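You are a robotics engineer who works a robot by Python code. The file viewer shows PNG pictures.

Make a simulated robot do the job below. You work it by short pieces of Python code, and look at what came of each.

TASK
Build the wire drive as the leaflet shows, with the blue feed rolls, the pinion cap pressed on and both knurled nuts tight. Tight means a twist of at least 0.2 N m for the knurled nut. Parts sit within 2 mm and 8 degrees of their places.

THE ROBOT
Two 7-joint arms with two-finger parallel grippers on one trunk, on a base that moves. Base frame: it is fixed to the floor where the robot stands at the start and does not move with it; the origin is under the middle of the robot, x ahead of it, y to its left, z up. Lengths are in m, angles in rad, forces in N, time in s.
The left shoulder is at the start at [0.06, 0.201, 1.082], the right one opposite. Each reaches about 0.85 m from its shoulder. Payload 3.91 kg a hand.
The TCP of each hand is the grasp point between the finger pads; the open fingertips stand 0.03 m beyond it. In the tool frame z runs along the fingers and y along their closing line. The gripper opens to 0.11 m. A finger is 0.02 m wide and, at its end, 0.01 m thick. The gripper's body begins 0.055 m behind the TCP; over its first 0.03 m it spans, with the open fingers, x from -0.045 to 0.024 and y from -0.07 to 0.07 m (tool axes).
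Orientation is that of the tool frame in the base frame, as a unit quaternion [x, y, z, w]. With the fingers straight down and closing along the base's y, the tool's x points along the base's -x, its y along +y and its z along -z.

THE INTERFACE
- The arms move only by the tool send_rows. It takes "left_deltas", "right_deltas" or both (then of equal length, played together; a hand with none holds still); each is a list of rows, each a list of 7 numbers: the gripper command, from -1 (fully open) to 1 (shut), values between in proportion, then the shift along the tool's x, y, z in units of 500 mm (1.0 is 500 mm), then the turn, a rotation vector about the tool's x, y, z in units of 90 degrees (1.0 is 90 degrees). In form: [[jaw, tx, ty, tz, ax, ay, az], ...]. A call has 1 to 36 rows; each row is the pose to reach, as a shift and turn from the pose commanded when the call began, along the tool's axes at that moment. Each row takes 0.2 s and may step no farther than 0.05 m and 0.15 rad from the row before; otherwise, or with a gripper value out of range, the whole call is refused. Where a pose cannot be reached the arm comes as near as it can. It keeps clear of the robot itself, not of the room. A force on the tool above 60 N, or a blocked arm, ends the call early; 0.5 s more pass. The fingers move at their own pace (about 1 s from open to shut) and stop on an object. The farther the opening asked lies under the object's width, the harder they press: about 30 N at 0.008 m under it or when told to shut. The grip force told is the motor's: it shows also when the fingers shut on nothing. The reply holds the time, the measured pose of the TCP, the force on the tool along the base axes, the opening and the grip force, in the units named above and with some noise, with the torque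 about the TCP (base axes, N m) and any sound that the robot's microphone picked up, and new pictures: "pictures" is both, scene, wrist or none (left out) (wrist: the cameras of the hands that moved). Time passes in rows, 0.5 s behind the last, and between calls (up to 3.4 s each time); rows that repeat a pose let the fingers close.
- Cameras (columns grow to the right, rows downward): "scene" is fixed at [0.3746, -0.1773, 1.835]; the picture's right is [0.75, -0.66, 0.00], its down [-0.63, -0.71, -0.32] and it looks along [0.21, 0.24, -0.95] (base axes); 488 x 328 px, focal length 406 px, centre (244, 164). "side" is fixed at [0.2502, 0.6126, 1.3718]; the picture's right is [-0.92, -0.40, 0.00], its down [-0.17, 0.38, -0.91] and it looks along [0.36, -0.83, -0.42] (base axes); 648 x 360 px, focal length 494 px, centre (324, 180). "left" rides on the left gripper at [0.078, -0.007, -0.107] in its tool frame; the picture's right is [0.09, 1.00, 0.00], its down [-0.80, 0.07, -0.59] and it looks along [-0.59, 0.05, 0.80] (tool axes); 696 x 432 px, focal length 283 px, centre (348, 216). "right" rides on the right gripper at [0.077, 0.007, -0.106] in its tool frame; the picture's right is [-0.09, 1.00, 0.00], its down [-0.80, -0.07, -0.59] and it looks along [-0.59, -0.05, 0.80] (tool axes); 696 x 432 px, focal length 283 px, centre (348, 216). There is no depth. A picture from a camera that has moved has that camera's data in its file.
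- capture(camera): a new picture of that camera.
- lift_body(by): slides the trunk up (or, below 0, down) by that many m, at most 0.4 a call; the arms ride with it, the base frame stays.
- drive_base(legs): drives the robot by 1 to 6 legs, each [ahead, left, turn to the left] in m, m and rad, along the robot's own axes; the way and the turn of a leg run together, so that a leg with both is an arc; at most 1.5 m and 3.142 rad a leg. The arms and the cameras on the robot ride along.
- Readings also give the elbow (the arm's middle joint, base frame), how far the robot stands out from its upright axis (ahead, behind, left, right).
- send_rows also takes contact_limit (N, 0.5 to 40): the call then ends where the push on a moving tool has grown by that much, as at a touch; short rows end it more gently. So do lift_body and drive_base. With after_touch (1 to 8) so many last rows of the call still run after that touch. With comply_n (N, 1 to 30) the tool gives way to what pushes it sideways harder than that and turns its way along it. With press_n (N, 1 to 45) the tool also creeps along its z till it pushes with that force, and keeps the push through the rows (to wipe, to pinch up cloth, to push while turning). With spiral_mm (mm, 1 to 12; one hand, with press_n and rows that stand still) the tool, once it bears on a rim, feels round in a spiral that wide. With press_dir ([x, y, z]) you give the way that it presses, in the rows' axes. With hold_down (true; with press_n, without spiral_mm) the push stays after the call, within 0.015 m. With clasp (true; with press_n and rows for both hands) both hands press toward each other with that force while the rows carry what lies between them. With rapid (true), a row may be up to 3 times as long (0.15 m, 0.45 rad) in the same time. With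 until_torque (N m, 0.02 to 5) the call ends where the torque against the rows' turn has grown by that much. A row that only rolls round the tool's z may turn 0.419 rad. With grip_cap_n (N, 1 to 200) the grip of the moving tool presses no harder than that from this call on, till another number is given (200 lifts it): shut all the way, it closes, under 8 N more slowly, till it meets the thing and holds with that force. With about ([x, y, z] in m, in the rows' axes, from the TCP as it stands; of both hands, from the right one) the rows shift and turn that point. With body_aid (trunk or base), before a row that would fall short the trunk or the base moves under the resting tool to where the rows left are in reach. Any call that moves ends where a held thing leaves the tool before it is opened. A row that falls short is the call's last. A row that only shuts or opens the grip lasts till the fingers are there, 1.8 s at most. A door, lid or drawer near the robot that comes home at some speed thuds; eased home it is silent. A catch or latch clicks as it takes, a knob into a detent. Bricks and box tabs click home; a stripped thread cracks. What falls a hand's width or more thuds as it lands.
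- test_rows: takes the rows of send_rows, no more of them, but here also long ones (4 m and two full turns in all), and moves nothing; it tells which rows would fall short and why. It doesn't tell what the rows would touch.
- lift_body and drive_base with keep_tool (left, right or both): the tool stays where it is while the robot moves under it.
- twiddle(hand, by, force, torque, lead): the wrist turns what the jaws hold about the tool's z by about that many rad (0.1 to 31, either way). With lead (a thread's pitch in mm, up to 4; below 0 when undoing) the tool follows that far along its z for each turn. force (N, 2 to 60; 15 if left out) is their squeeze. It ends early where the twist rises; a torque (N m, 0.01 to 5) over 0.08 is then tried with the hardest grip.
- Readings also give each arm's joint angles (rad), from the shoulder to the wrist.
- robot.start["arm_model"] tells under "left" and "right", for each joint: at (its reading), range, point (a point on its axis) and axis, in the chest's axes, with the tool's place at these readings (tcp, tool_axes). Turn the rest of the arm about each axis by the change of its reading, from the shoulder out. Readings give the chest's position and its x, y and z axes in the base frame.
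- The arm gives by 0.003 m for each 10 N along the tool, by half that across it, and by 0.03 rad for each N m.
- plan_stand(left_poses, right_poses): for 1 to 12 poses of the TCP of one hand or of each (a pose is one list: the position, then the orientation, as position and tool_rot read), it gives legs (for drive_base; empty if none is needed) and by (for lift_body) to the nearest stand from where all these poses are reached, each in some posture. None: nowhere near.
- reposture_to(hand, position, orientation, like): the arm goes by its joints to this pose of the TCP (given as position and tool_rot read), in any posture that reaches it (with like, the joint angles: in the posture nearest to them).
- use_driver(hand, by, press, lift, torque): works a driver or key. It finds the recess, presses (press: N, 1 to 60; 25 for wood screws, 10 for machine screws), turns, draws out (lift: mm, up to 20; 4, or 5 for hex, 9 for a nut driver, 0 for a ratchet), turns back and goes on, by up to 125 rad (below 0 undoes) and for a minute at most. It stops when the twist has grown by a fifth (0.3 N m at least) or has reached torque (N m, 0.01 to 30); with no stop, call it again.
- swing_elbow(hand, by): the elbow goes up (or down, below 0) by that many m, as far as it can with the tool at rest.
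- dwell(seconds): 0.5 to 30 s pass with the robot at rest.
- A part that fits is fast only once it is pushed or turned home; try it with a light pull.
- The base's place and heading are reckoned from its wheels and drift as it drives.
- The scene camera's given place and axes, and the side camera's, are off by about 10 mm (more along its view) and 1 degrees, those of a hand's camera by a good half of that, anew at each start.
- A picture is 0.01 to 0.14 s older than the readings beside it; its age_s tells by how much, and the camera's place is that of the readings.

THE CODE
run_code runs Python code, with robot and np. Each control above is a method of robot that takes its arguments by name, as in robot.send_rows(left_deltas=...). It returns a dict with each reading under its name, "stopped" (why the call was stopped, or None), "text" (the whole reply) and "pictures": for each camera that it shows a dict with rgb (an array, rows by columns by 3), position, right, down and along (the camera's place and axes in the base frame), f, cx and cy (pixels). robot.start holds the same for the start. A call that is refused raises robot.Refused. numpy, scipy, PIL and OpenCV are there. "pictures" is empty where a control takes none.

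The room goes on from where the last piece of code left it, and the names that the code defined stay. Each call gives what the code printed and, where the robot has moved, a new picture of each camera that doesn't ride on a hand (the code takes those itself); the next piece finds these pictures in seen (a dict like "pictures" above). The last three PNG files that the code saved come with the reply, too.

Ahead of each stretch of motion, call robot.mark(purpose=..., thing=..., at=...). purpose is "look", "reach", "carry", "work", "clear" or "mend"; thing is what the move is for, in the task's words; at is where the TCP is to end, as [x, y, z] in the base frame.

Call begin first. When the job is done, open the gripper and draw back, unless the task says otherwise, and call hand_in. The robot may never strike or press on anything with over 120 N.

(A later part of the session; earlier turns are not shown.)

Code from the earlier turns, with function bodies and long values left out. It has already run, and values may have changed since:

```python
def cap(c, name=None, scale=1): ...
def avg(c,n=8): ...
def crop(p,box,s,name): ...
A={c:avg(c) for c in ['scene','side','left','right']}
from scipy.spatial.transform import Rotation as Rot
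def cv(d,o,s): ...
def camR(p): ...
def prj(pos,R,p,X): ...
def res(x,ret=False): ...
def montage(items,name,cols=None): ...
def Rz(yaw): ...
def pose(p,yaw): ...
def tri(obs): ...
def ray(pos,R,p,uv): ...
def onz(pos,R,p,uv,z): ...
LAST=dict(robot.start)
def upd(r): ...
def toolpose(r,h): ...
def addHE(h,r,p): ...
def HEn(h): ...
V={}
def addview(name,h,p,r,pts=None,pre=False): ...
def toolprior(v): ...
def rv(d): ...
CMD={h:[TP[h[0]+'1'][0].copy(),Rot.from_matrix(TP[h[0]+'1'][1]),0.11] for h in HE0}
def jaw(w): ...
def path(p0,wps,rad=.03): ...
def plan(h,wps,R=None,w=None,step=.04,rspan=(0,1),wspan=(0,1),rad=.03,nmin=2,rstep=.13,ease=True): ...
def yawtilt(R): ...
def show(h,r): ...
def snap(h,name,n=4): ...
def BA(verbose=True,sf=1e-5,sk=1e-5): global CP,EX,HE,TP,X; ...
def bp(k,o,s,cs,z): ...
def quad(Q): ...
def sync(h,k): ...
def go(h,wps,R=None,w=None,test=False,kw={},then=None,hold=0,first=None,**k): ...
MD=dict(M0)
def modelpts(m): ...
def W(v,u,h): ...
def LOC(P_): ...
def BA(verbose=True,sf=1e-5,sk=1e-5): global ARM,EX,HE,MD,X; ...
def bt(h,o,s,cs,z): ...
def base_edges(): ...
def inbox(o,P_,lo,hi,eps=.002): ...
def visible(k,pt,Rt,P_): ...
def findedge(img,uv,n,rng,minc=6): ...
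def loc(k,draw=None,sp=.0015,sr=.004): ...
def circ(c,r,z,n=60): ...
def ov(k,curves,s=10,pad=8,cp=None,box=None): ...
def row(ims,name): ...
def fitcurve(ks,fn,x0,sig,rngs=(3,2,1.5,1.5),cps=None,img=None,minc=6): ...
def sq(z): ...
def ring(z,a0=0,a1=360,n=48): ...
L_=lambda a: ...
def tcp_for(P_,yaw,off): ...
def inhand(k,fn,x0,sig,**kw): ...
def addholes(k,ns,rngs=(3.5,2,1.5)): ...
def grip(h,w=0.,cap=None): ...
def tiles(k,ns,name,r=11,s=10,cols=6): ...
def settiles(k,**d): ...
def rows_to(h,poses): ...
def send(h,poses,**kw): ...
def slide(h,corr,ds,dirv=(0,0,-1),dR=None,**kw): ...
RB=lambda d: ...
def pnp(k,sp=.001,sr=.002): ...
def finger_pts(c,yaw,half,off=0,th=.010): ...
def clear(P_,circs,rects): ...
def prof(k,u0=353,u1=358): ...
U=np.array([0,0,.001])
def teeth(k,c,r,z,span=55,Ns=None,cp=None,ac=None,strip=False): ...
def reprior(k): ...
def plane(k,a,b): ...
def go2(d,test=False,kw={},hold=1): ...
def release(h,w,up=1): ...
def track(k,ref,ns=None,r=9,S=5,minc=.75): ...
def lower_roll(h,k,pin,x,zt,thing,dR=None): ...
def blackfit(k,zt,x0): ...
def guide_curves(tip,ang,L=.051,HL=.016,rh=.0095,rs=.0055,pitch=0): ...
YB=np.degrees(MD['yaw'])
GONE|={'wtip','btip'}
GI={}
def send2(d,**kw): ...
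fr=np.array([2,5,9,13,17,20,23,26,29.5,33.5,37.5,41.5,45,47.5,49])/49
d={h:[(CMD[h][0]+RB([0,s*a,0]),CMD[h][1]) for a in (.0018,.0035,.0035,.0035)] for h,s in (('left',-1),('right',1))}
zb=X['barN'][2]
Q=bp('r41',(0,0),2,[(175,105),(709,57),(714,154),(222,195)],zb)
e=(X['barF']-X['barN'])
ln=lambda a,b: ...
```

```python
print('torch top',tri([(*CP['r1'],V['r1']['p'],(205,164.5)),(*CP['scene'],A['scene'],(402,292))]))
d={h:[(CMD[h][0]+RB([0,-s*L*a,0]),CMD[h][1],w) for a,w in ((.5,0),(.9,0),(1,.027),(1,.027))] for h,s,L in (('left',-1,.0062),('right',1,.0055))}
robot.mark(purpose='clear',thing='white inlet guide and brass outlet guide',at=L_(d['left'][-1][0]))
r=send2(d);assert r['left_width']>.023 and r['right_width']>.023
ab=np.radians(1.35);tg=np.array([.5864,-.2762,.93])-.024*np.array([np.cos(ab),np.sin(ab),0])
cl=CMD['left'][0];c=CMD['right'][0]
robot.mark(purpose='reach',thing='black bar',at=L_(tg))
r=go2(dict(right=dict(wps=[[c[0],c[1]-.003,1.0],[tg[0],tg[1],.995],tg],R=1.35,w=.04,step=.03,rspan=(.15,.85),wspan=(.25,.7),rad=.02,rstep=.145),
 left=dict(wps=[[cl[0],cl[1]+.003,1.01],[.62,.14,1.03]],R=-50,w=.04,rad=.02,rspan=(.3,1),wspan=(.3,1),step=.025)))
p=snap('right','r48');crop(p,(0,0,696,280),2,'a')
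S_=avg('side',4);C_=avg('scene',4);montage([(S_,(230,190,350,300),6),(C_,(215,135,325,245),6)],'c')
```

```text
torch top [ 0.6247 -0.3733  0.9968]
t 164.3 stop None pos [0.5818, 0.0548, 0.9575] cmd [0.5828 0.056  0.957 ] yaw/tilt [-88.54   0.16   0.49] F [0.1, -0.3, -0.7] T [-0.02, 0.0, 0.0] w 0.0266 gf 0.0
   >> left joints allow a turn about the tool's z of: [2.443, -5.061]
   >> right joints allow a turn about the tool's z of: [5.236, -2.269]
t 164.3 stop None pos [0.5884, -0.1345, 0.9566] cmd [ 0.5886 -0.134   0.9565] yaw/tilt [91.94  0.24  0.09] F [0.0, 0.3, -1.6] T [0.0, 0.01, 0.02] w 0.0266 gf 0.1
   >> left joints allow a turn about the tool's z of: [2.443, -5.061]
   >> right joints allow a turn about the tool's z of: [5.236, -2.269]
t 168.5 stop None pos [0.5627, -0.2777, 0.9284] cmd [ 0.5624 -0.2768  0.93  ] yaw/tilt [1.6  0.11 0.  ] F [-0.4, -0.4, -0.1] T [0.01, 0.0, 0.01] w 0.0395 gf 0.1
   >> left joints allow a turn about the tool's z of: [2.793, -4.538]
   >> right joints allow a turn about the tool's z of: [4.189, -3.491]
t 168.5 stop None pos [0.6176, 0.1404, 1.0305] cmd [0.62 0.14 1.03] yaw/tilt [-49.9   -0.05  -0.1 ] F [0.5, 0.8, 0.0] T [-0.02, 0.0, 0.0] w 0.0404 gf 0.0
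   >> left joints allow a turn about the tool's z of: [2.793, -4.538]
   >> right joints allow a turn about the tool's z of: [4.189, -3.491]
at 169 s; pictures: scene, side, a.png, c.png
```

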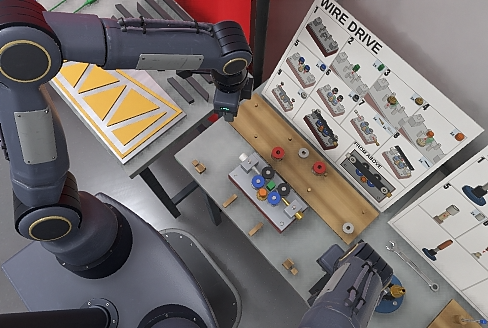

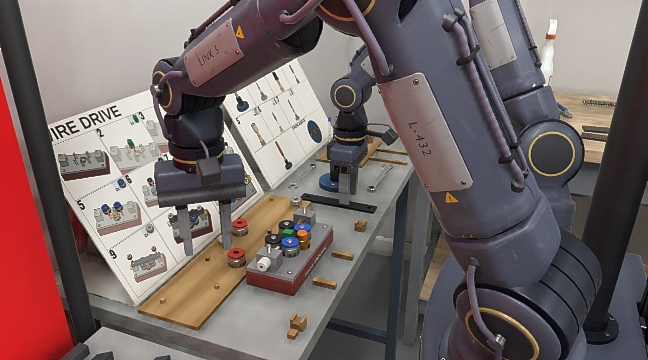

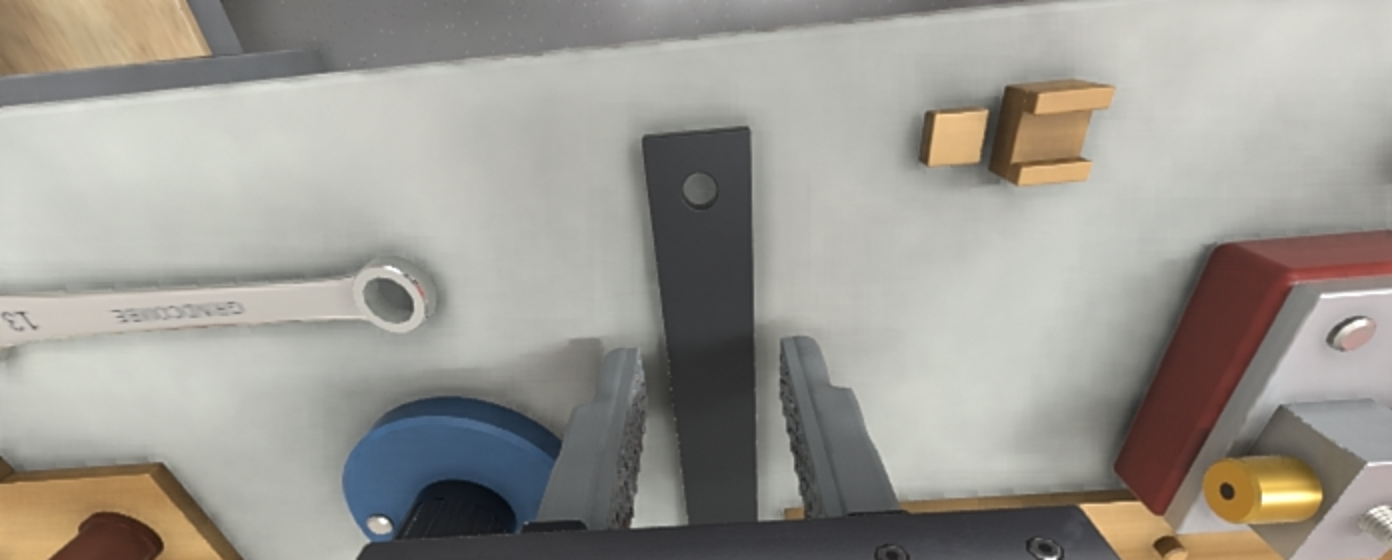

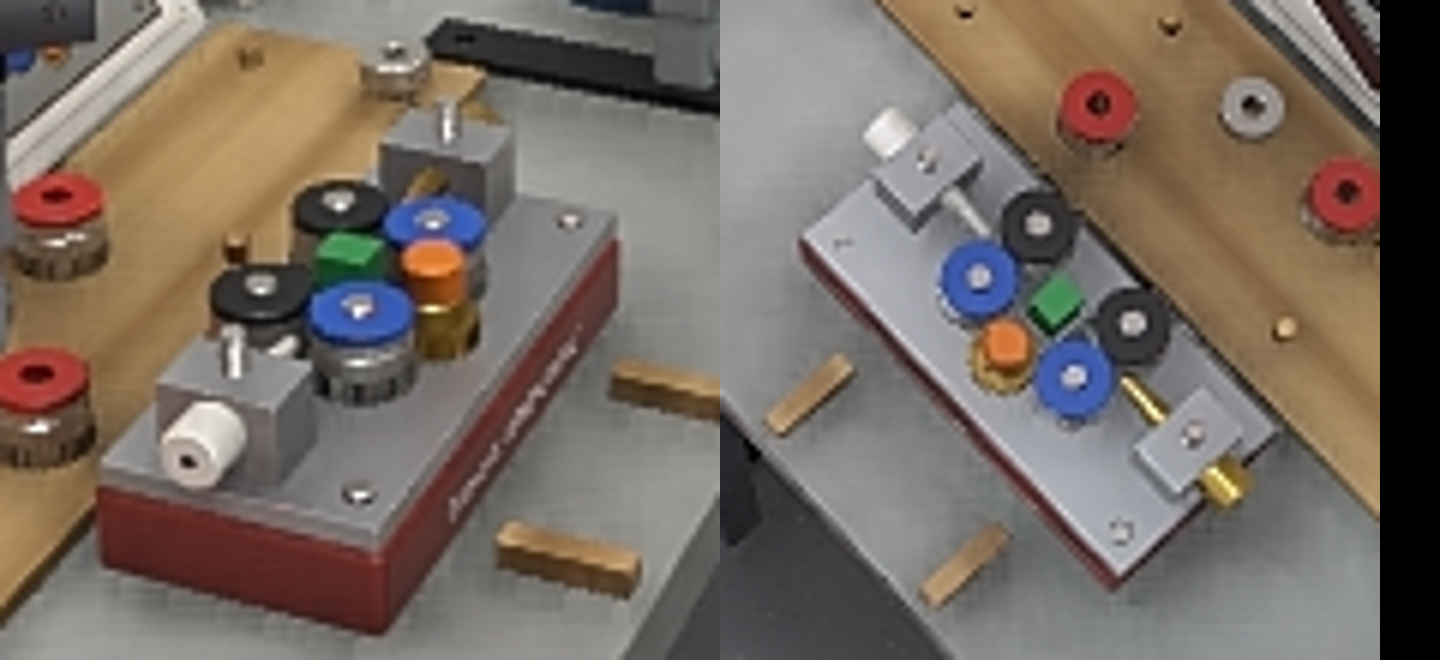

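```python
def barfn(far=.095):
    def fn(x):   # tool frame: near hole x,y,z, angle, half width, pitch
        d=np.array([-np.cos(x[3]),-np.sin(x[3]),x[5]]);e=np.array([-np.sin(x[3]),np.cos(x[3]),0]);c=np.array(x[:3]);P_=[];T=[]
        for s in np.r_[np.linspace(-.011,.033,12),np.linspace(.065,far,8) if far else []]:
            for q in (1,-1): P_.append(c+s*d+q*x[4]*e);T.append(d)
        for t in np.radians(np.linspace(80,280,16)): P_.append(c+.0046*(np.cos(t)*d+np.sin(t)*e));T.append(-np.sin(t)*d+np.cos(t)*e)
        return np.array(P_),np.array(T)
    return fn
zt=TP['r48'][0][2]-zb
x=inhand('r48',barfn(),[.048,0,zt,0,.0135,0],[.002,.002,1e-6,.02,.001,1e-6]);print(np.degrees(x[3]))
sync('right','r48');c,R,_=CMD['right'];corr=R.apply([x[0]-.0477,x[1]-x[0]*x[3],0]);CMD['right'][2]=.036
hh=(c[2]-(zb-.0047+.0318))*1000
robot.mark(purpose='reach',thing='black bar',at=L_(c+corr-hh*U))
r=slide('right',corr,[hh-a for a in (hh*.8,hh*.55,hh*.3,3,1.6,.6,-.3,-1.1,-1.8,-2.4,-2.4)],dR=[0,0,-x[3]],contact_limit=3)
p=snap('right','r49');print(TP['r49'][0])
x=inhand('r49',barfn(),[.048,0,TP['r49'][0][2]-zb,0,x[4],0],[.002,.002,.002,.02,1e-6,1e-6]);print(np.degrees(x[3]))
```

```text
fit ['r48'] [0.0469 0.0002 0.0452 0.0034 0.0139 0.    ] n 55 med 0.13
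0.19281588983164274
t 171.1 stop stopped in row 11 (right hand): the force on the tool changed by as much as was asked; the commanded pose now lies on the row's line, as far along as the tool got pos [0.5628, -0.2778, 0.9116] cmd [ 0.5628 -0.2778  0.9116] yaw/tilt [1.6  0.11 0.  ] F [0.6, -0.5, 0.3] T [-0.01, -0.02, 0.0] w 0.0358 gf 0.0
   >> right joints allow a turn about the tool's z of: [4.189, -3.491]
   >> stopped in row 11 (right hand): the force on the tool changed by as much as was asked; the commanded pose now lies on the row's line, as far along as the tool got
[ 0.5626 -0.2783  0.9108]
fit ['r49'] [ 0.0477 -0.0003  0.0271  0.0029  0.0139  0.    ] n 53 med 0.1
0.1679365286495563
at 171 s; pictures: scene, side
```

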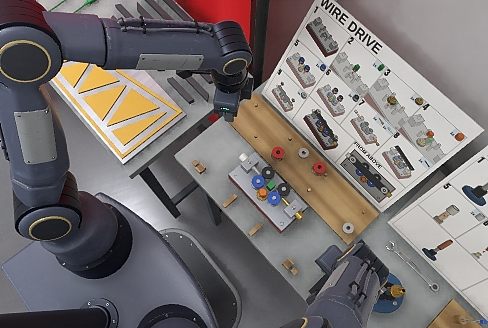

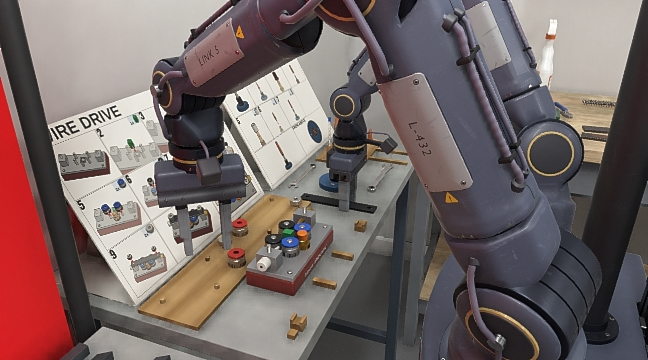

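```python
sync('right','r49');c,R,_=CMD['right']
r=send('right',[(c+.2*U,R,.033),(c+.2*U,R,0)],grip_cap_n=40);assert .024<r['right_width']<.03
snap('right','r50');x=inhand('r50',barfn(),x,[.002,.002,1e-6,.02,.0005,1e-6]);XB0=x.copy()
robot.mark(purpose='carry',thing='black bar',at=L_(W(0,-.024,.076)))
r=go('right',[c+[0,0,.025]],step=.012)
p=snap('right','r51');x=inhand('r51',barfn(),x,[.002,.002,.002,.02,1e-6,.05]);print(np.degrees(x[[3,5]]))
montage([(V[k]['p'],(290,50,420,270),3.5) for k in ('r50','r51')]+[(avg('side',2),(290,160,390,230),6)],'a')
```

```text
t 171.9 stop None pos [0.5637, -0.2783, 0.9112] cmd [ 0.5626 -0.2783  0.911 ] yaw/tilt [ 1.6  -0.11 -0.12] F [0.2, -0.1, -0.4] T [-0.01, 0.02, -0.03] w 0.0276 gf 30.5
   >> right joints allow a turn about the tool's z of: [4.189, -3.491]
fit ['r50'] [ 0.0479  0.0003  0.0271  0.0071  0.014  -0.    ] n 56 med 0.12
t 172.9 stop None pos [0.563, -0.2759, 0.9364] cmd [ 0.5626 -0.2783  0.9358] yaw/tilt [ 1.6  -0.11 -0.12] F [0.2, 0.0, -2.5] T [0.0, 0.04, 0.01] w 0.0272 gf 29.4
   >> right joints allow a turn about the tool's z of: [4.189, -3.491]
fit ['r51'] [0.0479 0.0002 0.0273 0.0051 0.014  0.0198] n 56 med 0.07
[0.29  1.133]
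at 173 s; pictures: scene, side, a.png
```

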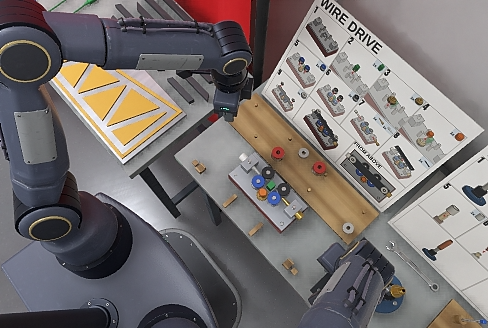

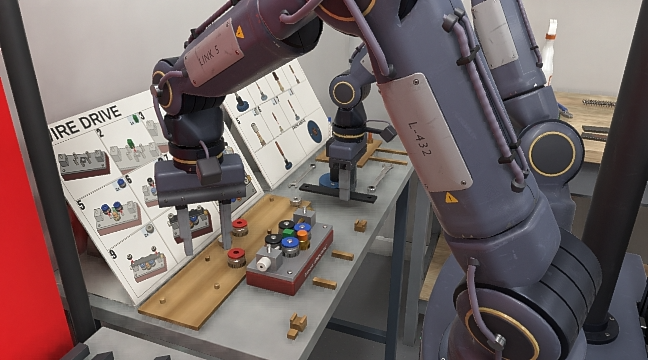

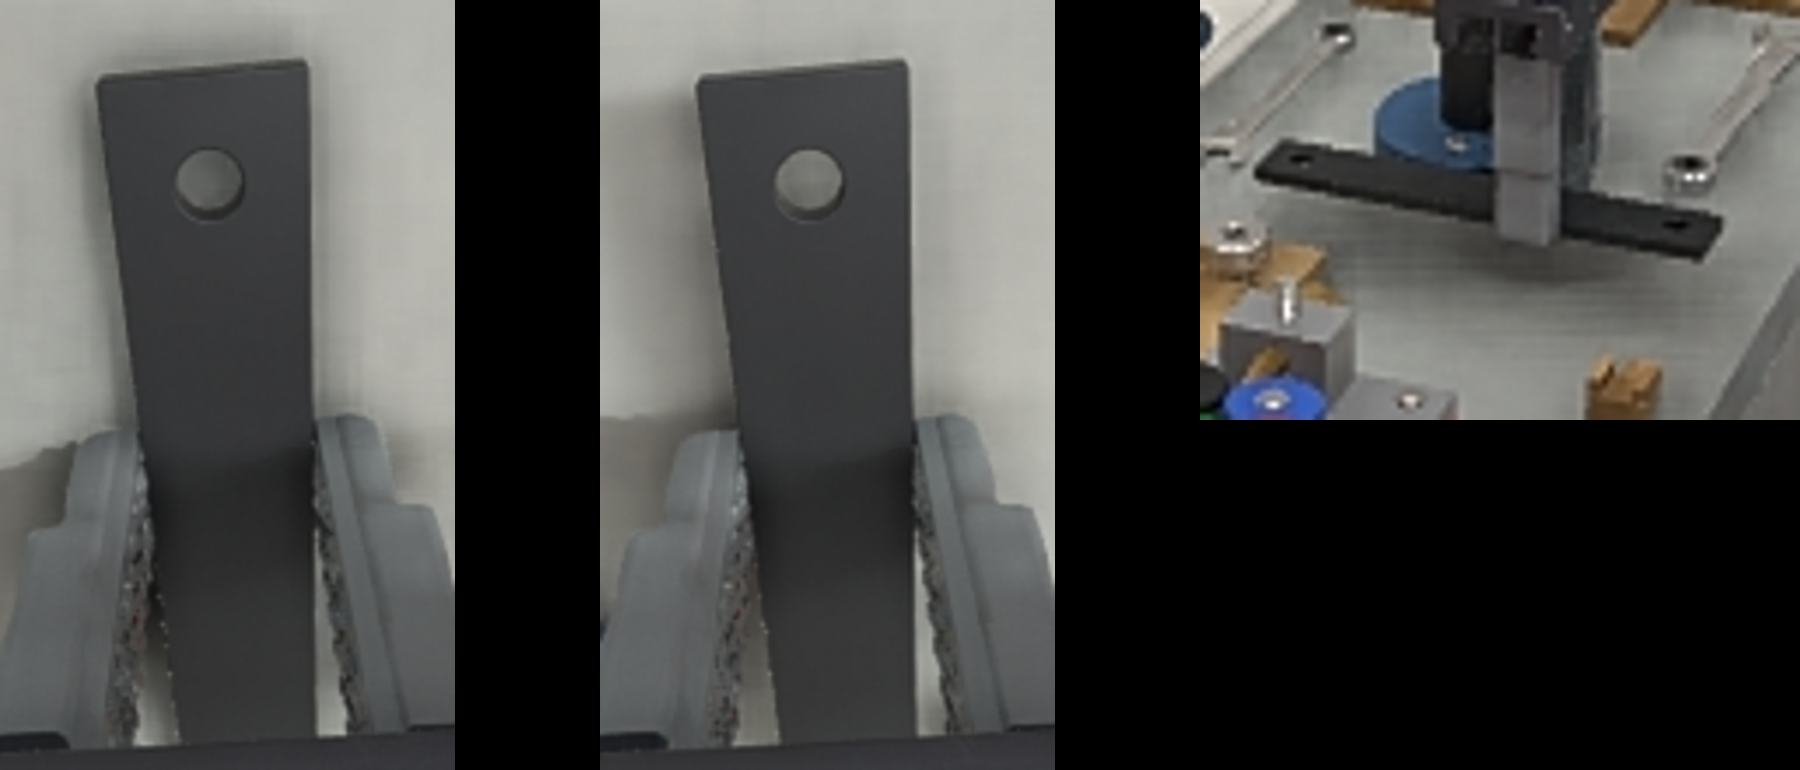

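```python
GONE|={'barN','barF'}
c=CMD['right'][0];yw=YB+90+.3
tg=tcp_for(W(0,-MD['studU'],.077),yw,[x[0],x[1],0])
r=go2(dict(right=dict(wps=[[c[0],c[1]+.012,1.022],[tg[0],tg[1],1.022],tg],R=yw,step=.026,rspan=(.15,.85),rad=.03,rstep=.12)),hold=2)
p=snap('right','r52');crop(p,(0,0,696,280),2,'a')
x=inhand('r52',barfn(0),x,[.001,.001,.0005,.01,1e-6,1e-6],rngs=(2,1.5,1.2));print(np.degrees(x[[3,5]]))
tiles('r52',['screwR','screwL','plNR','plNL','plFR','pegC','redB','nutA','redA','pegB','studR','bRno'],'b')
pl=snap('left','l18');reprior('l18')
montage([(p,(290,50,420,270),3.5),(avg('side',4),(235,185,335,285),7),(pl,(130,150,330,270),2.5)],'c')
```

```text
t 178.0 stop None pos [0.5874, -0.0617, 0.9894] cmd [ 0.5863 -0.0626  0.9905] yaw/tilt [91.78  0.   -0.16] F [0.2, 0.0, -2.4] T [-0.02, 0.02, -0.01] w 0.0272 gf 30.2
   >> left_mean force: [0.02, 0.02, 0.0]
   >> right_mean force: [-0.01, -0.21, -2.26]
   >> right joints allow a turn about the tool's z of: [5.061, -2.443]
fit ['r52'] [0.0483 0.0003 0.0273 0.0092 0.014  0.0198] n 38 med 0.16
[0.5254 1.133 ]
at 178 s; pictures: scene, side, a.png, b.png
```

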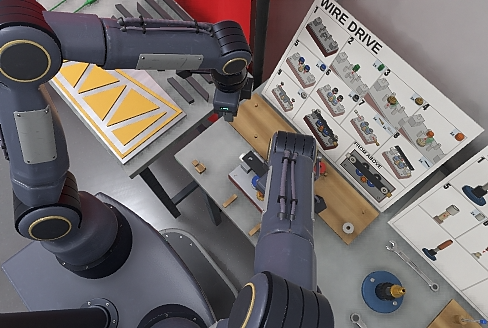

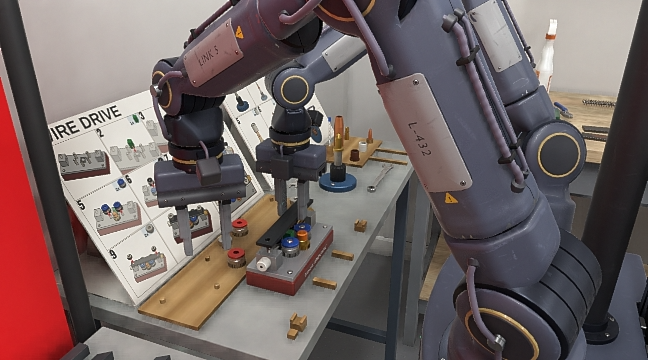

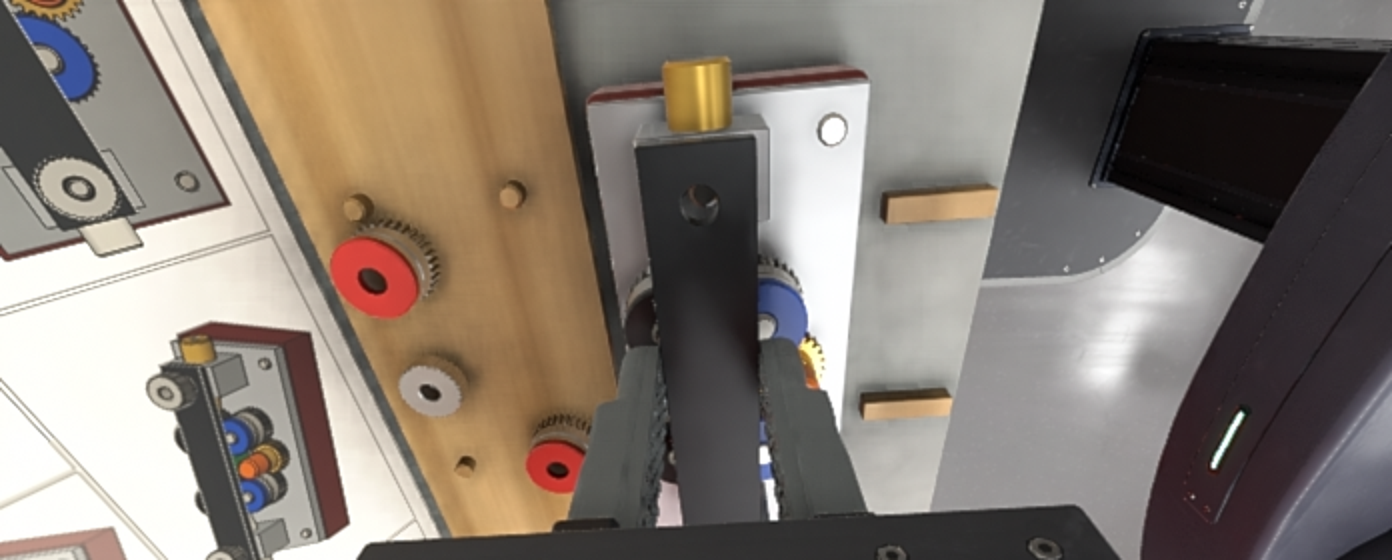

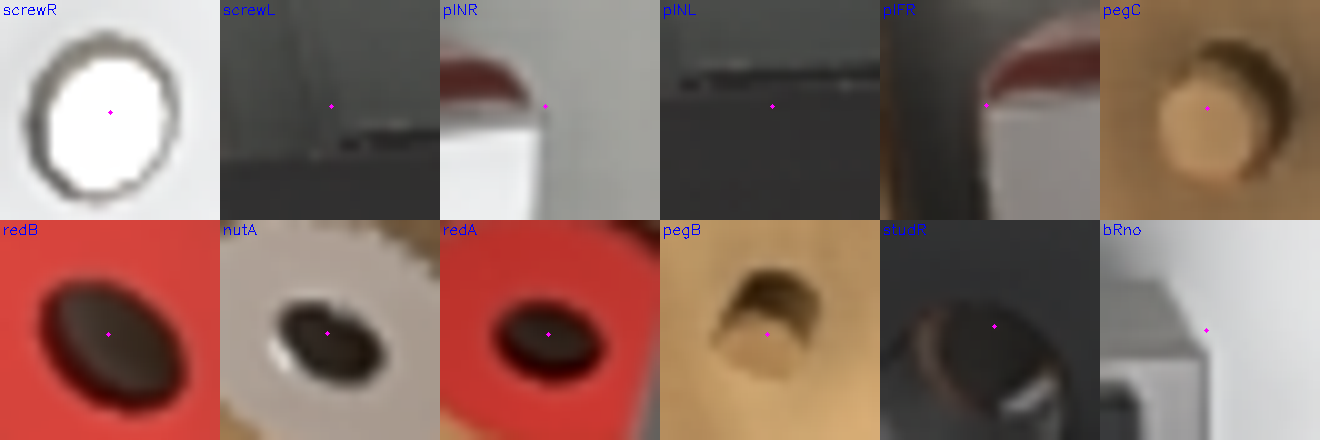

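```python
settiles('r52',screwR=(108,123),plNR=(543,124),plFR=(984,114),pegC=(1206,128),redB=(114,345),nutA=(329,344),redA=(549,341));pnp('r52')
xb_=np.array([.0480,.0002,.0273,.006,.014,.012])
pt,Rt=TP['r52'];dd=np.array([-np.cos(xb_[3]),-np.sin(xb_[3]),xb_[5]])
hn=pt+Rt@xb_[:3];hf=pt+Rt@(xb_[:3]+.1434*dd);print(LOC(hn),LOC(hf),MD['studU'])
crop(pl,(0,0,696,280),2,'a')
addview('side2','side',avg('side',4),{});CP['side2']=CP['side'];addview('scene2','scene',avg('scene',4),{});CP['scene2']=CP['scene']
row([ov('side2',[circ(hf,.0046,hf[2],16),[X['studL']]],14,12),ov('scene2',[circ(hf,.0046,hf[2],16),[X['studL']]],14,12),ov('r52',[circ(hn,.0046,hn[2],24),circ(X['studR'],.003,X['studR'][2],24)],12,6)],'b')
```

```text
pnp r52 max 0.79 dx [-0.0001 -0.0007 -0.0002 -0.0004 -0.0002 -0.0007] pos [ 0.5877 -0.0617  0.9887] LOC [ 0.0015 -0.0229  0.0752] [91.85  0.05 -0.21]
[ 0.0013 -0.071   0.0481] [0.002  0.0724 0.0458] 0.0716695289579485
at 178 s; pictures: a.png, b.png
```

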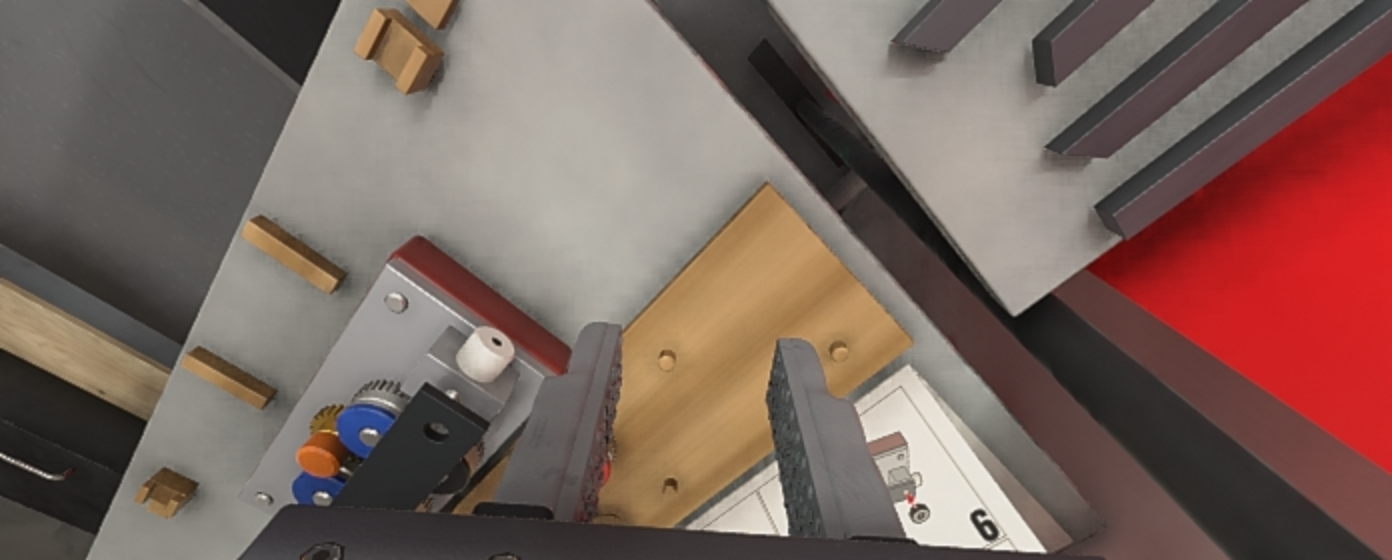

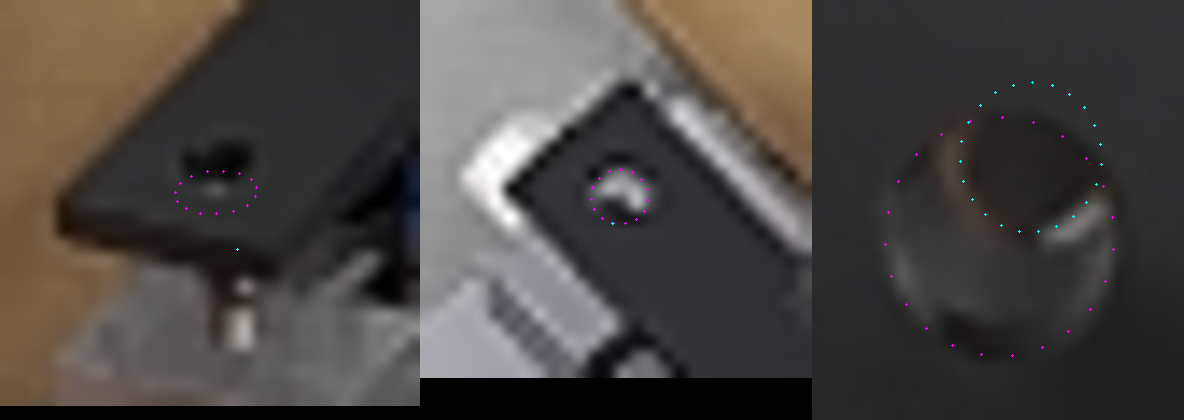

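```python
track('l18','l4',['screwL','screwR','plNL','pegA','bLno']);track('l18','l2',['trayNL','trayFL'])
X['hf']=hf+[0,0,.002]
tiles('l18',['screwL','screwR','plNL','pinNL','bLno','hf'],'a')
```

```text
0 tracked Traceback (most recent call last):
  File "code63", line 15, in track
    V[k]['skip']=True;print(len(used),'tracked',end=' ');pnp(k)
                                                         ~~~^^^
  File "code30", line 14, in pnp
    s=least_squares(lambda x:np.r_[(prj(*cam(x),p,P_)-U).ravel()/.3,x[:3]/sp,x[3:]/sr],np.zeros(6),loss='soft_l1',f_scale=2,x_scale=.001);x=s.x
  File "code30", line 14, in <lambda>
    s=least_squares(lambda x:np.r_[(prj(*cam(x),p,P_)-U).ravel()/.3,x[:3]/sp,x[3:]/sr],np.zeros(6),loss='soft_l1',f_scale=2,x_scale=.001);x=s.x
                                    ~~~^^^^^^^^^^^^^^
  File "code4", line 16, in prj
    q=(np.asarray(X)-pos)@R
       ~~~~~~~~~~~~~^~~~
ValueError: operands could not be broadcast together with shapes (0,) (3,)
at 178 s; pictures: none, as the robot has not moved
```

```python
X['hf']=hf+[0,0,.002];reprior('l18')
print(V['l18']['p']['position'],LAST['left_position'],TP['l18'][0])
tiles('l18',['screwL','screwR','plNL','pinNL','bLno','hf','trayNL','trayFL','pegA','pinNR'],'a',r=14,s=8)
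```

```text
[0.5632 0.1956 1.1361] [0.6176, 0.1409, 1.0304] [0.6182 0.1407 1.0299]
at 178 s; pictures: a.png
```

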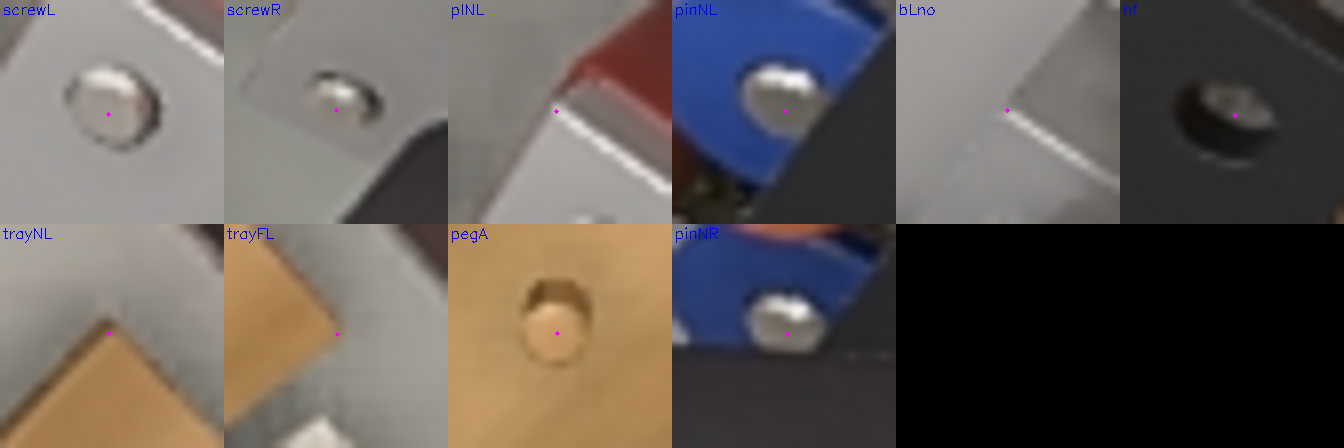

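```python
settiles('l18',screwL=(108,113),screwR=(337,107),plNL=(551,106),pinNL=(782,107),bLno=(1004,109),trayNL=(110,331),trayFL=(341,333),pegA=(554,333),pinNR=(785,329),hf=(1226,121))
uvh=V['l18']['pts'].pop('hf');del X['hf'];pnp('l18')
def onu(k,uv,u):
    o=LOC(CP[k][0]);d=ray(*CP[k],V[k]['p'],uv)@rv([0,0,MD['yaw']]);return o+d*(u-o[1])/d[1]
f_=onu('l18',uvh,LOC(hf)[1]);n_=LOC(hn);print(n_,f_)
vf=.65*f_[0]+.35*LOC(hf)[0];dyaw=(vf-n_[0])/.1434;vt=n_[0]+(vf-n_[0])*.048/.1434
corr=RB([-vt,-(n_[1]+MD['studU']),0]);print(np.degrees(dyaw),corr)
assert abs(dyaw)<.02
sync('right','r52')
r=slide('right',corr*.9,[1,2,2.8],dR=[0,0,dyaw])
p=snap('right','r53');track('r53','r52');pt,Rt=TP['r53'];hn=pt+Rt@xb_[:3];n_=LOC(hn);print(n_,LOC(pt+Rt@(xb_[:3]+.1434*dd)))
snap('left','l19');CP['l19']=CP['l18'];g=W(0,n_[1]+.1434,f_[2]-.0028)
row([ov('l19',[circ(g,.0046,g[2],20)],16,8),ov('r53',[circ(hn,.0046,hn[2],24),circ(X['studR'],.003,X['studR'][2],24)],12,6)],'b')
```

```text
pnp l18 max 0.33 dx [ 0.0005  0.0001 -0.0003 -0.0023  0.0009  0.0001] pos [0.6186 0.1409 1.0296] LOC [0.0386 0.1786 0.1161] [-49.95  -0.06  -0.28]
[ 0.0013 -0.071   0.0481] [0.002  0.0724 0.0492]
0.2621577735691366 [-0.0015 -0.0007  0.    ]
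t 178.7 stop None pos [0.5861, -0.0625, 0.9869] cmd [ 0.5864 -0.0624  0.9859] yaw/tilt [92.43  0.32  0.17] F [-0.3, 0.1, -2.1] T [-0.05, -0.01, -0.01] w 0.0272 gf 29.7
   >> right joints allow a turn about the tool's z of: [5.061, -2.443]
7 tracked pnp r53 max 0.3 dx [-0.0003 -0.0008  0.0001 -0.0003 -0.0004 -0.0005] pos [ 0.5863 -0.0623  0.9869] LOC [-0.     -0.0235  0.0734] [92.39  0.34  0.08]
[ 0.0004 -0.0714  0.046 ] [-0.0002  0.072   0.0445]
at 179 s; pictures: scene, side, b.png
```

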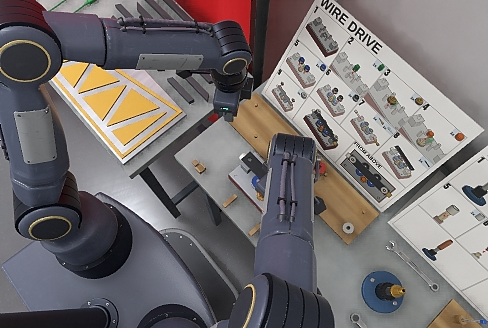

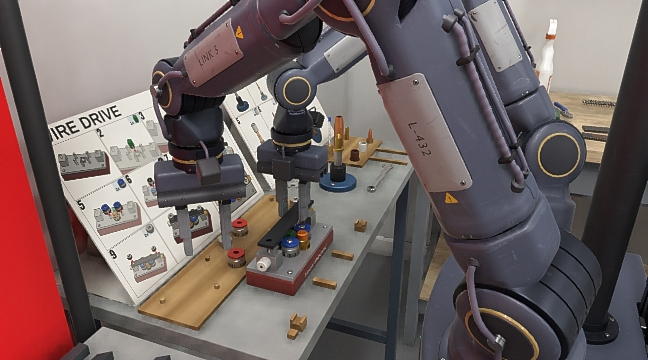

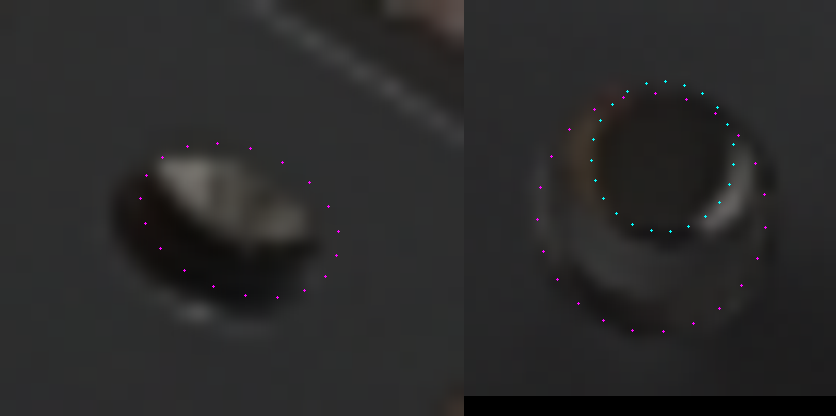

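```python
f2=onu('l19',prj(*CP['l19'],pl,g)+[-22/16,19/16],n_[1]+.1434);print(f2)
dyaw=np.clip((.6*f2[0]+.4*-.0002-.0003)/.1434,-.006,.006)
sync('right','r53');robot.mark(purpose='carry',thing='black bar',at=L_(CMD['right'][0]-15.8*U))
r=slide('right',RB([0,-.0002,0]),[1,2,3,4,5,6.2,8,10.5,12.7,14.2,15.2,16,16.8,17.4,17.4],dR=[0,0,dyaw*.8],contact_limit=5)
p=snap('right','r54');track('r54','r52');pt,Rt=TP['r54'];print(LOC(pt+Rt@xb_[:3]))
pl=snap('left','l20');CP['l20']=CP['l18']
montage([(p,(290,20,440,260),3),(pl,(130,140,290,260),5)],'b')
```

```text
[-0.0004  0.072   0.0482]
t 182.2 stop stopped in row 15 (right hand): the force on the tool changed by as much as was asked; the commanded pose now lies on the row's line, as far along as the tool got pos [0.5854, -0.0619, 0.9724] cmd [ 0.5854 -0.0619  0.9724] yaw/tilt [92.27  0.24 -0.08] F [-0.9, -0.8, 0.3] T [0.01, -0.01, 0.02] w 0.0272 gf 29.7
   >> right joints allow a turn about the tool's z of: [5.061, -2.443]
   >> stopped in row 15 (right hand): the force on the tool changed by as much as was asked; the commanded pose now lies on the row's line, as far along as the tool got
7 tracked pnp r54 max 0.2 dx [ 0.0003 -0.0012 -0.0007 -0.     -0.0002 -0.001 ] pos [ 0.586  -0.0626  0.9713] LOC [-0.0003 -0.0237  0.0578] [92.24  0.21 -0.03]
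[-0.0001 -0.0718  0.0306]
at 182 s; pictures: scene, side, b.png
```

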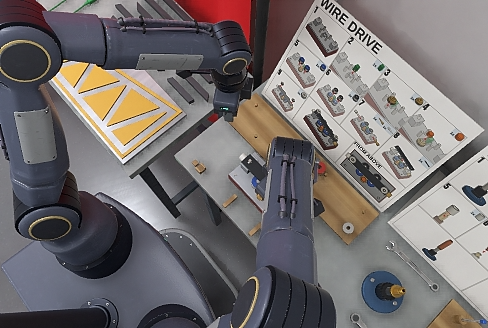

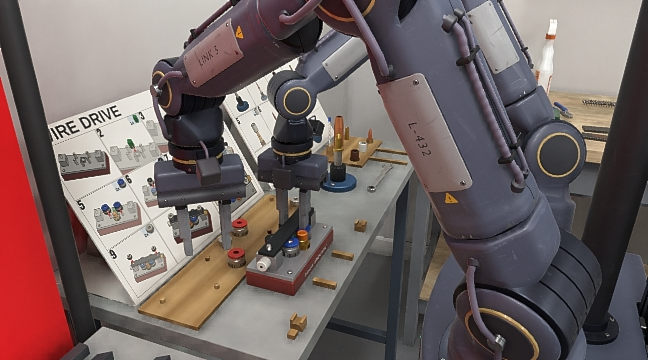

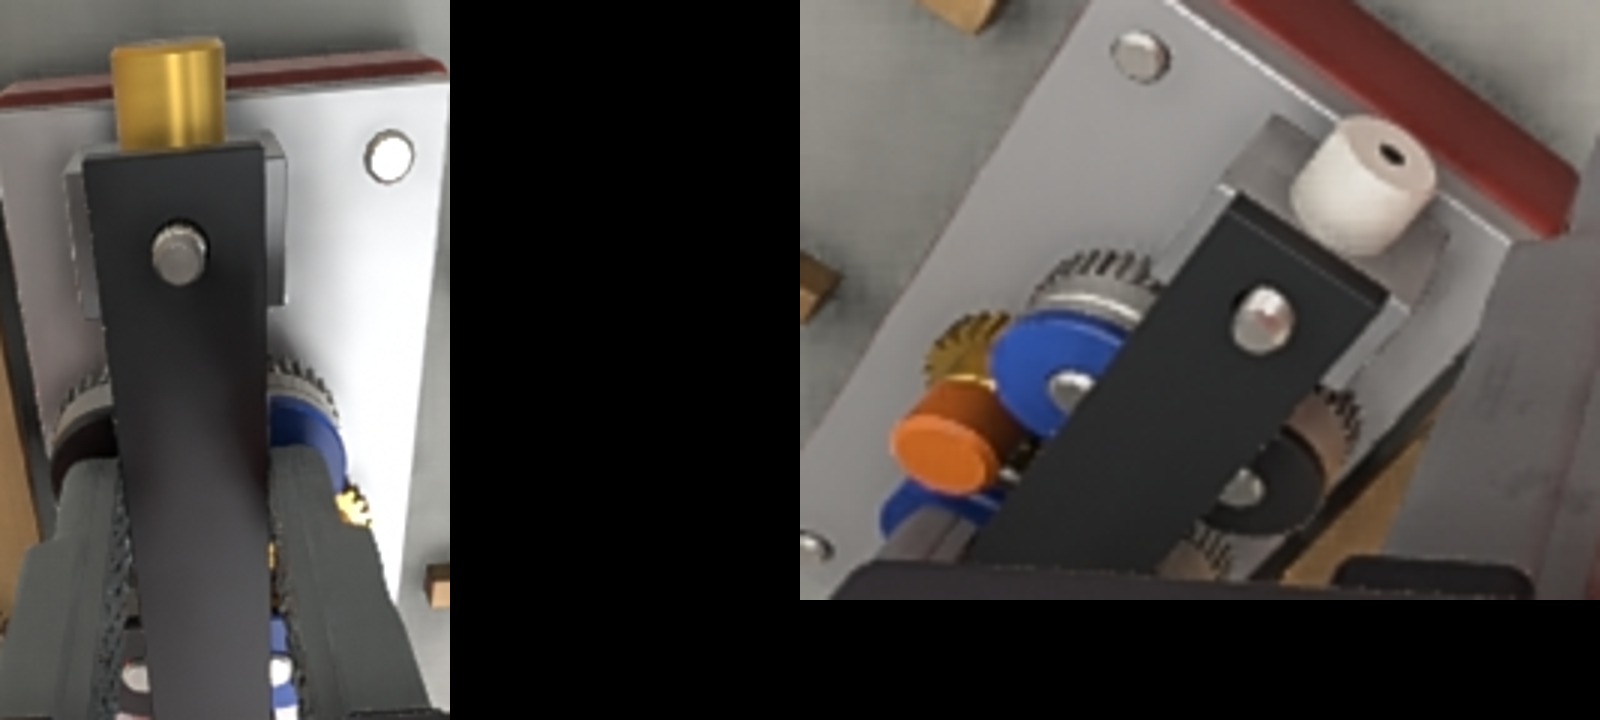

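```python
c=X['nutB'];cs=[circ(c,.0128,c[2]),circ(c,.0128,c[2]-.010),circ(c,.008,c[2]-.016,30)]
row([ov('r4',cs,10),ov('r41',cs,10),ov('side',cs,20,4)],'c')
robot.mark(purpose='clear',thing='black bar',at=L_(CMD['right'][0]))
sync('right','r54');r=release('right',.034,.3);assert r['right_width']>.031
c=CMD['right'][0];sync('left','l18')
tr=np.r_[X['nutB'][:2],.9238];tl=np.r_[X['nutA'][:2],.9238]
robot.mark(purpose='reach',thing='knurled nuts',at=L_(tl))
r=go2(dict(right=dict(wps=[[c[0],c[1],1.02],[tr[0],tr[1],1.01],tr+12*U],R=60,w=.04,step=.03,rspan=(.2,.8),wspan=(.25,.7),rad=.02),
 left=dict(wps=[[tl[0],tl[1],1.005],tl+12*U],R=-40,w=.04,rad=.035,rspan=(0,.7),step=.03,wait=6)))
p=snap('right','r55');crop(p,(0,0,696,280),1.5,'a');p=snap('left','l21');reprior('l21');crop(p,(0,0,696,280),1.5,'b')
```

```text
t 183.2 stop None pos [0.5858, -0.0624, 0.9728] cmd [ 0.586  -0.0626  0.9716] yaw/tilt [92.27  0.08 -0.08] F [-0.1, -0.3, 0.5] T [0.02, 0.01, 0.01] w 0.0331 gf 0.1
   >> right joints allow a turn about the tool's z of: [5.061, -2.443]
t 187.3 stop None pos [0.6597, -0.2225, 0.937] cmd [ 0.661  -0.2219  0.9358] yaw/tilt [60.26  0.    0.  ] F [0.1, -0.1, -0.2] T [0.03, -0.02, -0.02] w 0.0393 gf 0.0
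   >> left joints allow a turn about the tool's z of: [3.142, -3.665]
   >> right joints allow a turn about the tool's z of: [4.712, -2.618]
t 187.3 stop None pos [0.7079, -0.0246, 0.9359] cmd [ 0.7077 -0.0239  0.9358] yaw/tilt [-39.77   0.     0.  ] F [0.5, 0.1, -0.5] T [0.01, -0.01, 0.02] w 0.0404 gf 0.1
   >> left joints allow a turn about the tool's z of: [3.142, -3.665]
   >> right joints allow a turn about the tool's z of: [4.712, -2.618]
at 187 s; pictures: scene, side, c.png, a.png, b.png
```

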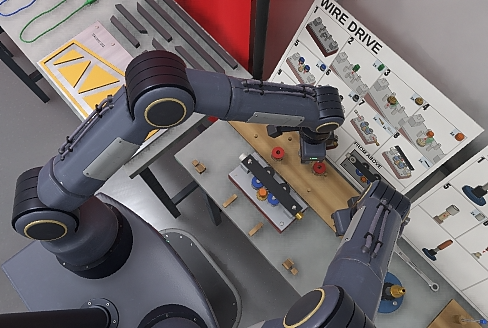

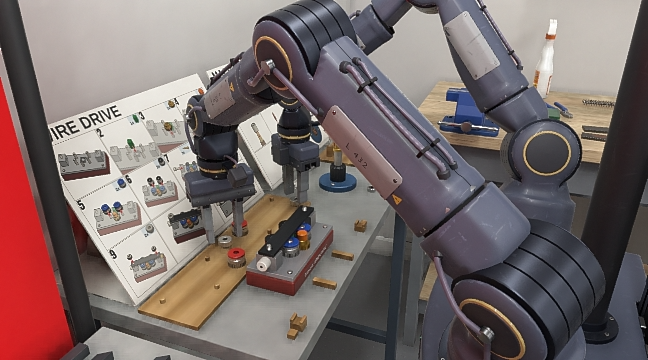

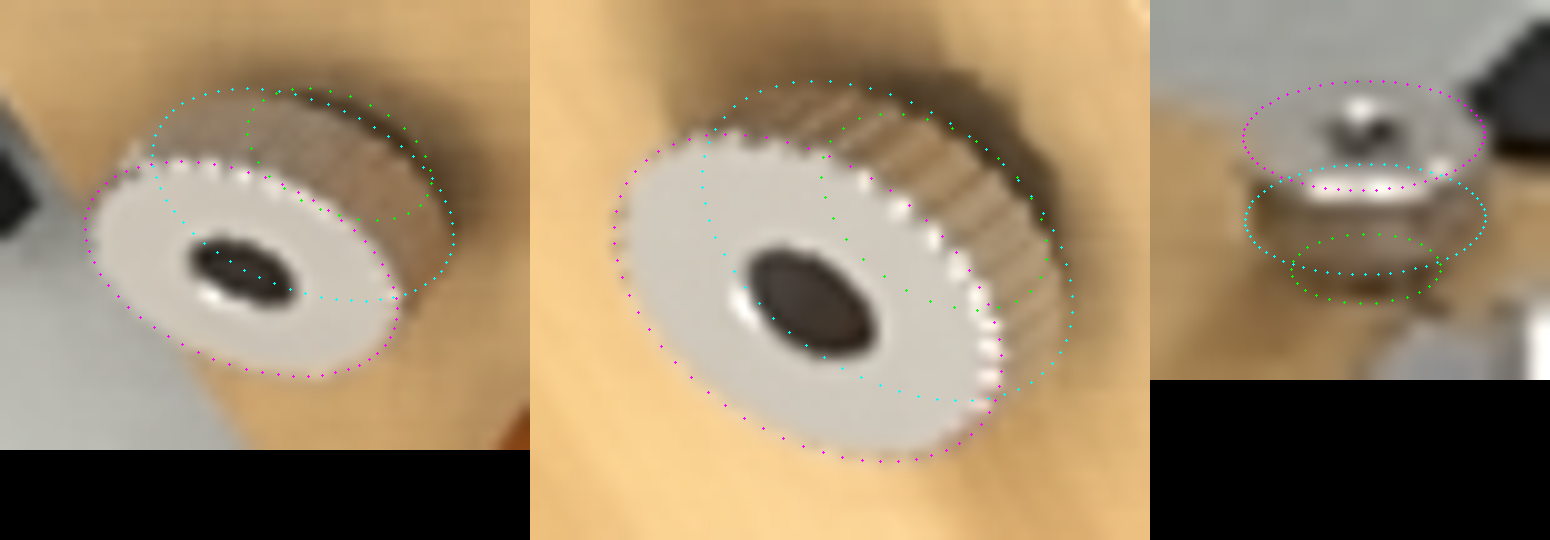

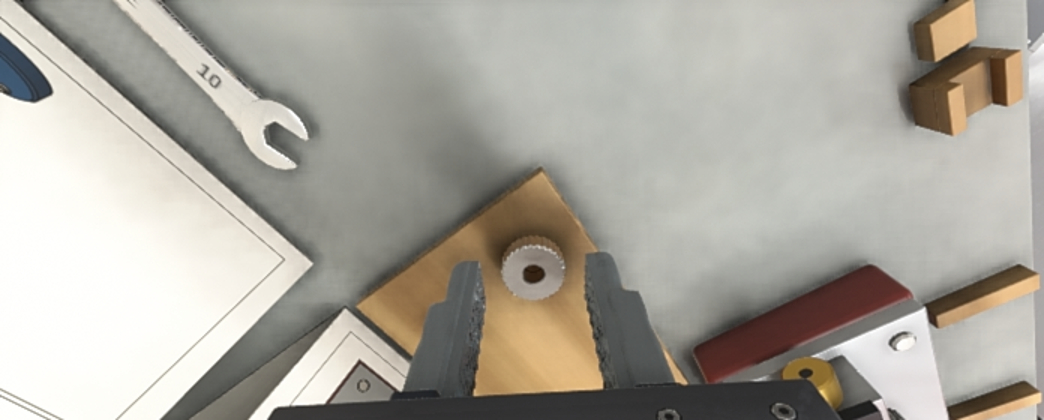

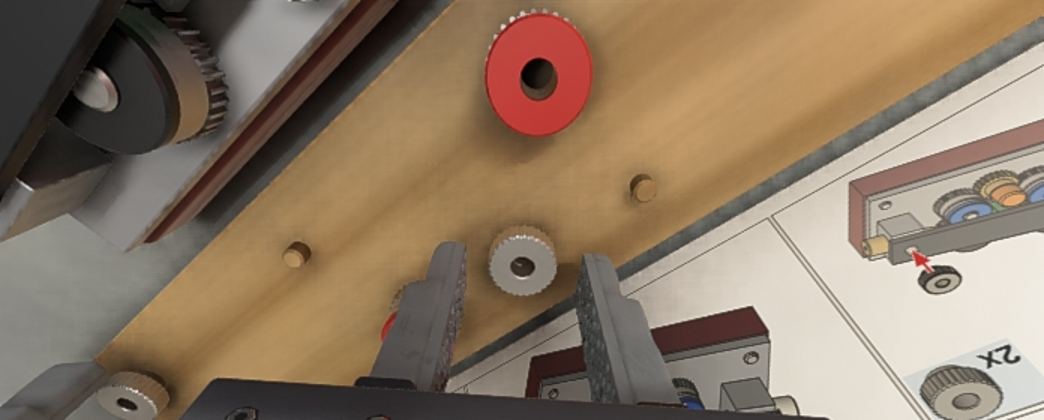

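```python
ZN=.9015
def nutfit(k,zt,x0=(0,0)):
    a=inhand(k,ring(zt,100,260),[x0[0],x0[1],.0123],[.002,.002,.0002],rngs=(4,2,1.5))
    b=inhand(k,ring(zt+.0003),[a[0],a[1],.0042],[.001,.001,.0002],rngs=(2,1.5));return (a+b)/2
d={}
for h,k in (('left','l21'),('right','r55')):
    zt=TP[k][0][2]-ZN;x=nutfit(k,zt);sync(h,k);c,R,_=CMD[h];tg=c+R.apply([x[0],x[1],zt-.0218])
    d[h]=[(c+(tg-c)*[1,1,.4],R,.037),(c+(tg-c)*[1,1,.85],R,.034),(tg,R,.034),(tg,R,0)]
r=send2(d,grip_cap_n=20);assert .021<r['left_width']<.027 and .021<r['right_width']<.027
GONE|={'nutA','nutB'};NH={}
for h,k in (('left','l22'),('right','r56')):
    snap(h,k);reprior(k);zt=TP[k][0][2]-ZN;x=nutfit(k,zt);NH[h]=np.array([x[0],x[1],zt]);print(h,NH[h])
sync('left','l22');c=CMD['left'][0];yw=30
tg=tcp_for(W(0,MD['studU'],MD['studH']+.005+.016+NH['left'][2]),yw,[*NH['left'][:2],0])
robot.mark(purpose='carry',thing='knurled nut',at=L_(tg))
r=go2(dict(left=dict(wps=[[c[0],c[1],1.022],[tg[0],tg[1],1.022],tg],R=yw,step=.028,rspan=(.15,.85),rad=.02)))
p=snap('left','l23');reprior('l23');crop(p,(0,0,696,280),2,'a')
tiles('l23',['screwL','screwR','studR','plNL','plNR','redA','redB','trayNL','pegA','pegC'],'b')
```

```text
fit ['l21'] [-0.0004  0.0001  0.0125] n 48 med 0.1
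fit ['l21'] [-0.0005 -0.0001  0.0044] n 48 med 0.2
fit ['r55'] [-0.0009  0.0002  0.0123] n 48 med 0.09
fit ['r55'] [-0.001   0.0001  0.0044] n 48 med 0.18
t 189.6 stop None pos [0.7082, -0.024, 0.923] cmd [ 0.7081 -0.0244  0.9233] yaw/tilt [-39.77   0.     0.  ] F [-0.2, -0.3, -0.3] T [0.0, -0.02, 0.0] w 0.0252 gf 18.0
   >> left joints allow a turn about the tool's z of: [3.142, -3.665]
   >> right joints allow a turn about the tool's z of: [4.712, -2.618]
t 189.6 stop None pos [0.663, -0.2215, 0.923] cmd [ 0.661  -0.2215  0.9233] yaw/tilt [60.16 -0.21  0.14] F [0.2, -0.7, 0.2] T [-0.05, -0.02, 0.0] w 0.0246 gf 17.5
   >> left joints allow a turn about the tool's z of: [3.142, -3.665]
   >> right joints allow a turn about the tool's z of: [4.712, -2.618]
fit ['l22'] [0.0002 0.     0.0122] n 48 med 0.15
fit ['l22'] [ 0.0007 -0.0001  0.0045] n 48 med 0.29
left [ 0.0004 -0.      0.0216]
fit ['r56'] [0.0003 0.0001 0.0122] n 44 med 0.16
fit ['r56'] [0.0005 0.0001 0.0043] n 48 med 0.14
right [0.0004 0.0001 0.0212]
t 193.2 stop None pos [0.5837, 0.0316, 0.9945] cmd [0.5837 0.033  0.9943] yaw/tilt [30.13 -0.09  0.33] F [-0.7, -0.5, -0.2] T [0.0, -0.02, -0.02] w 0.0252 gf 17.9
   >> left joints allow a turn about the tool's z of: [4.538, -2.967]
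at 193 s; pictures: scene, side, a.png, b.png
```

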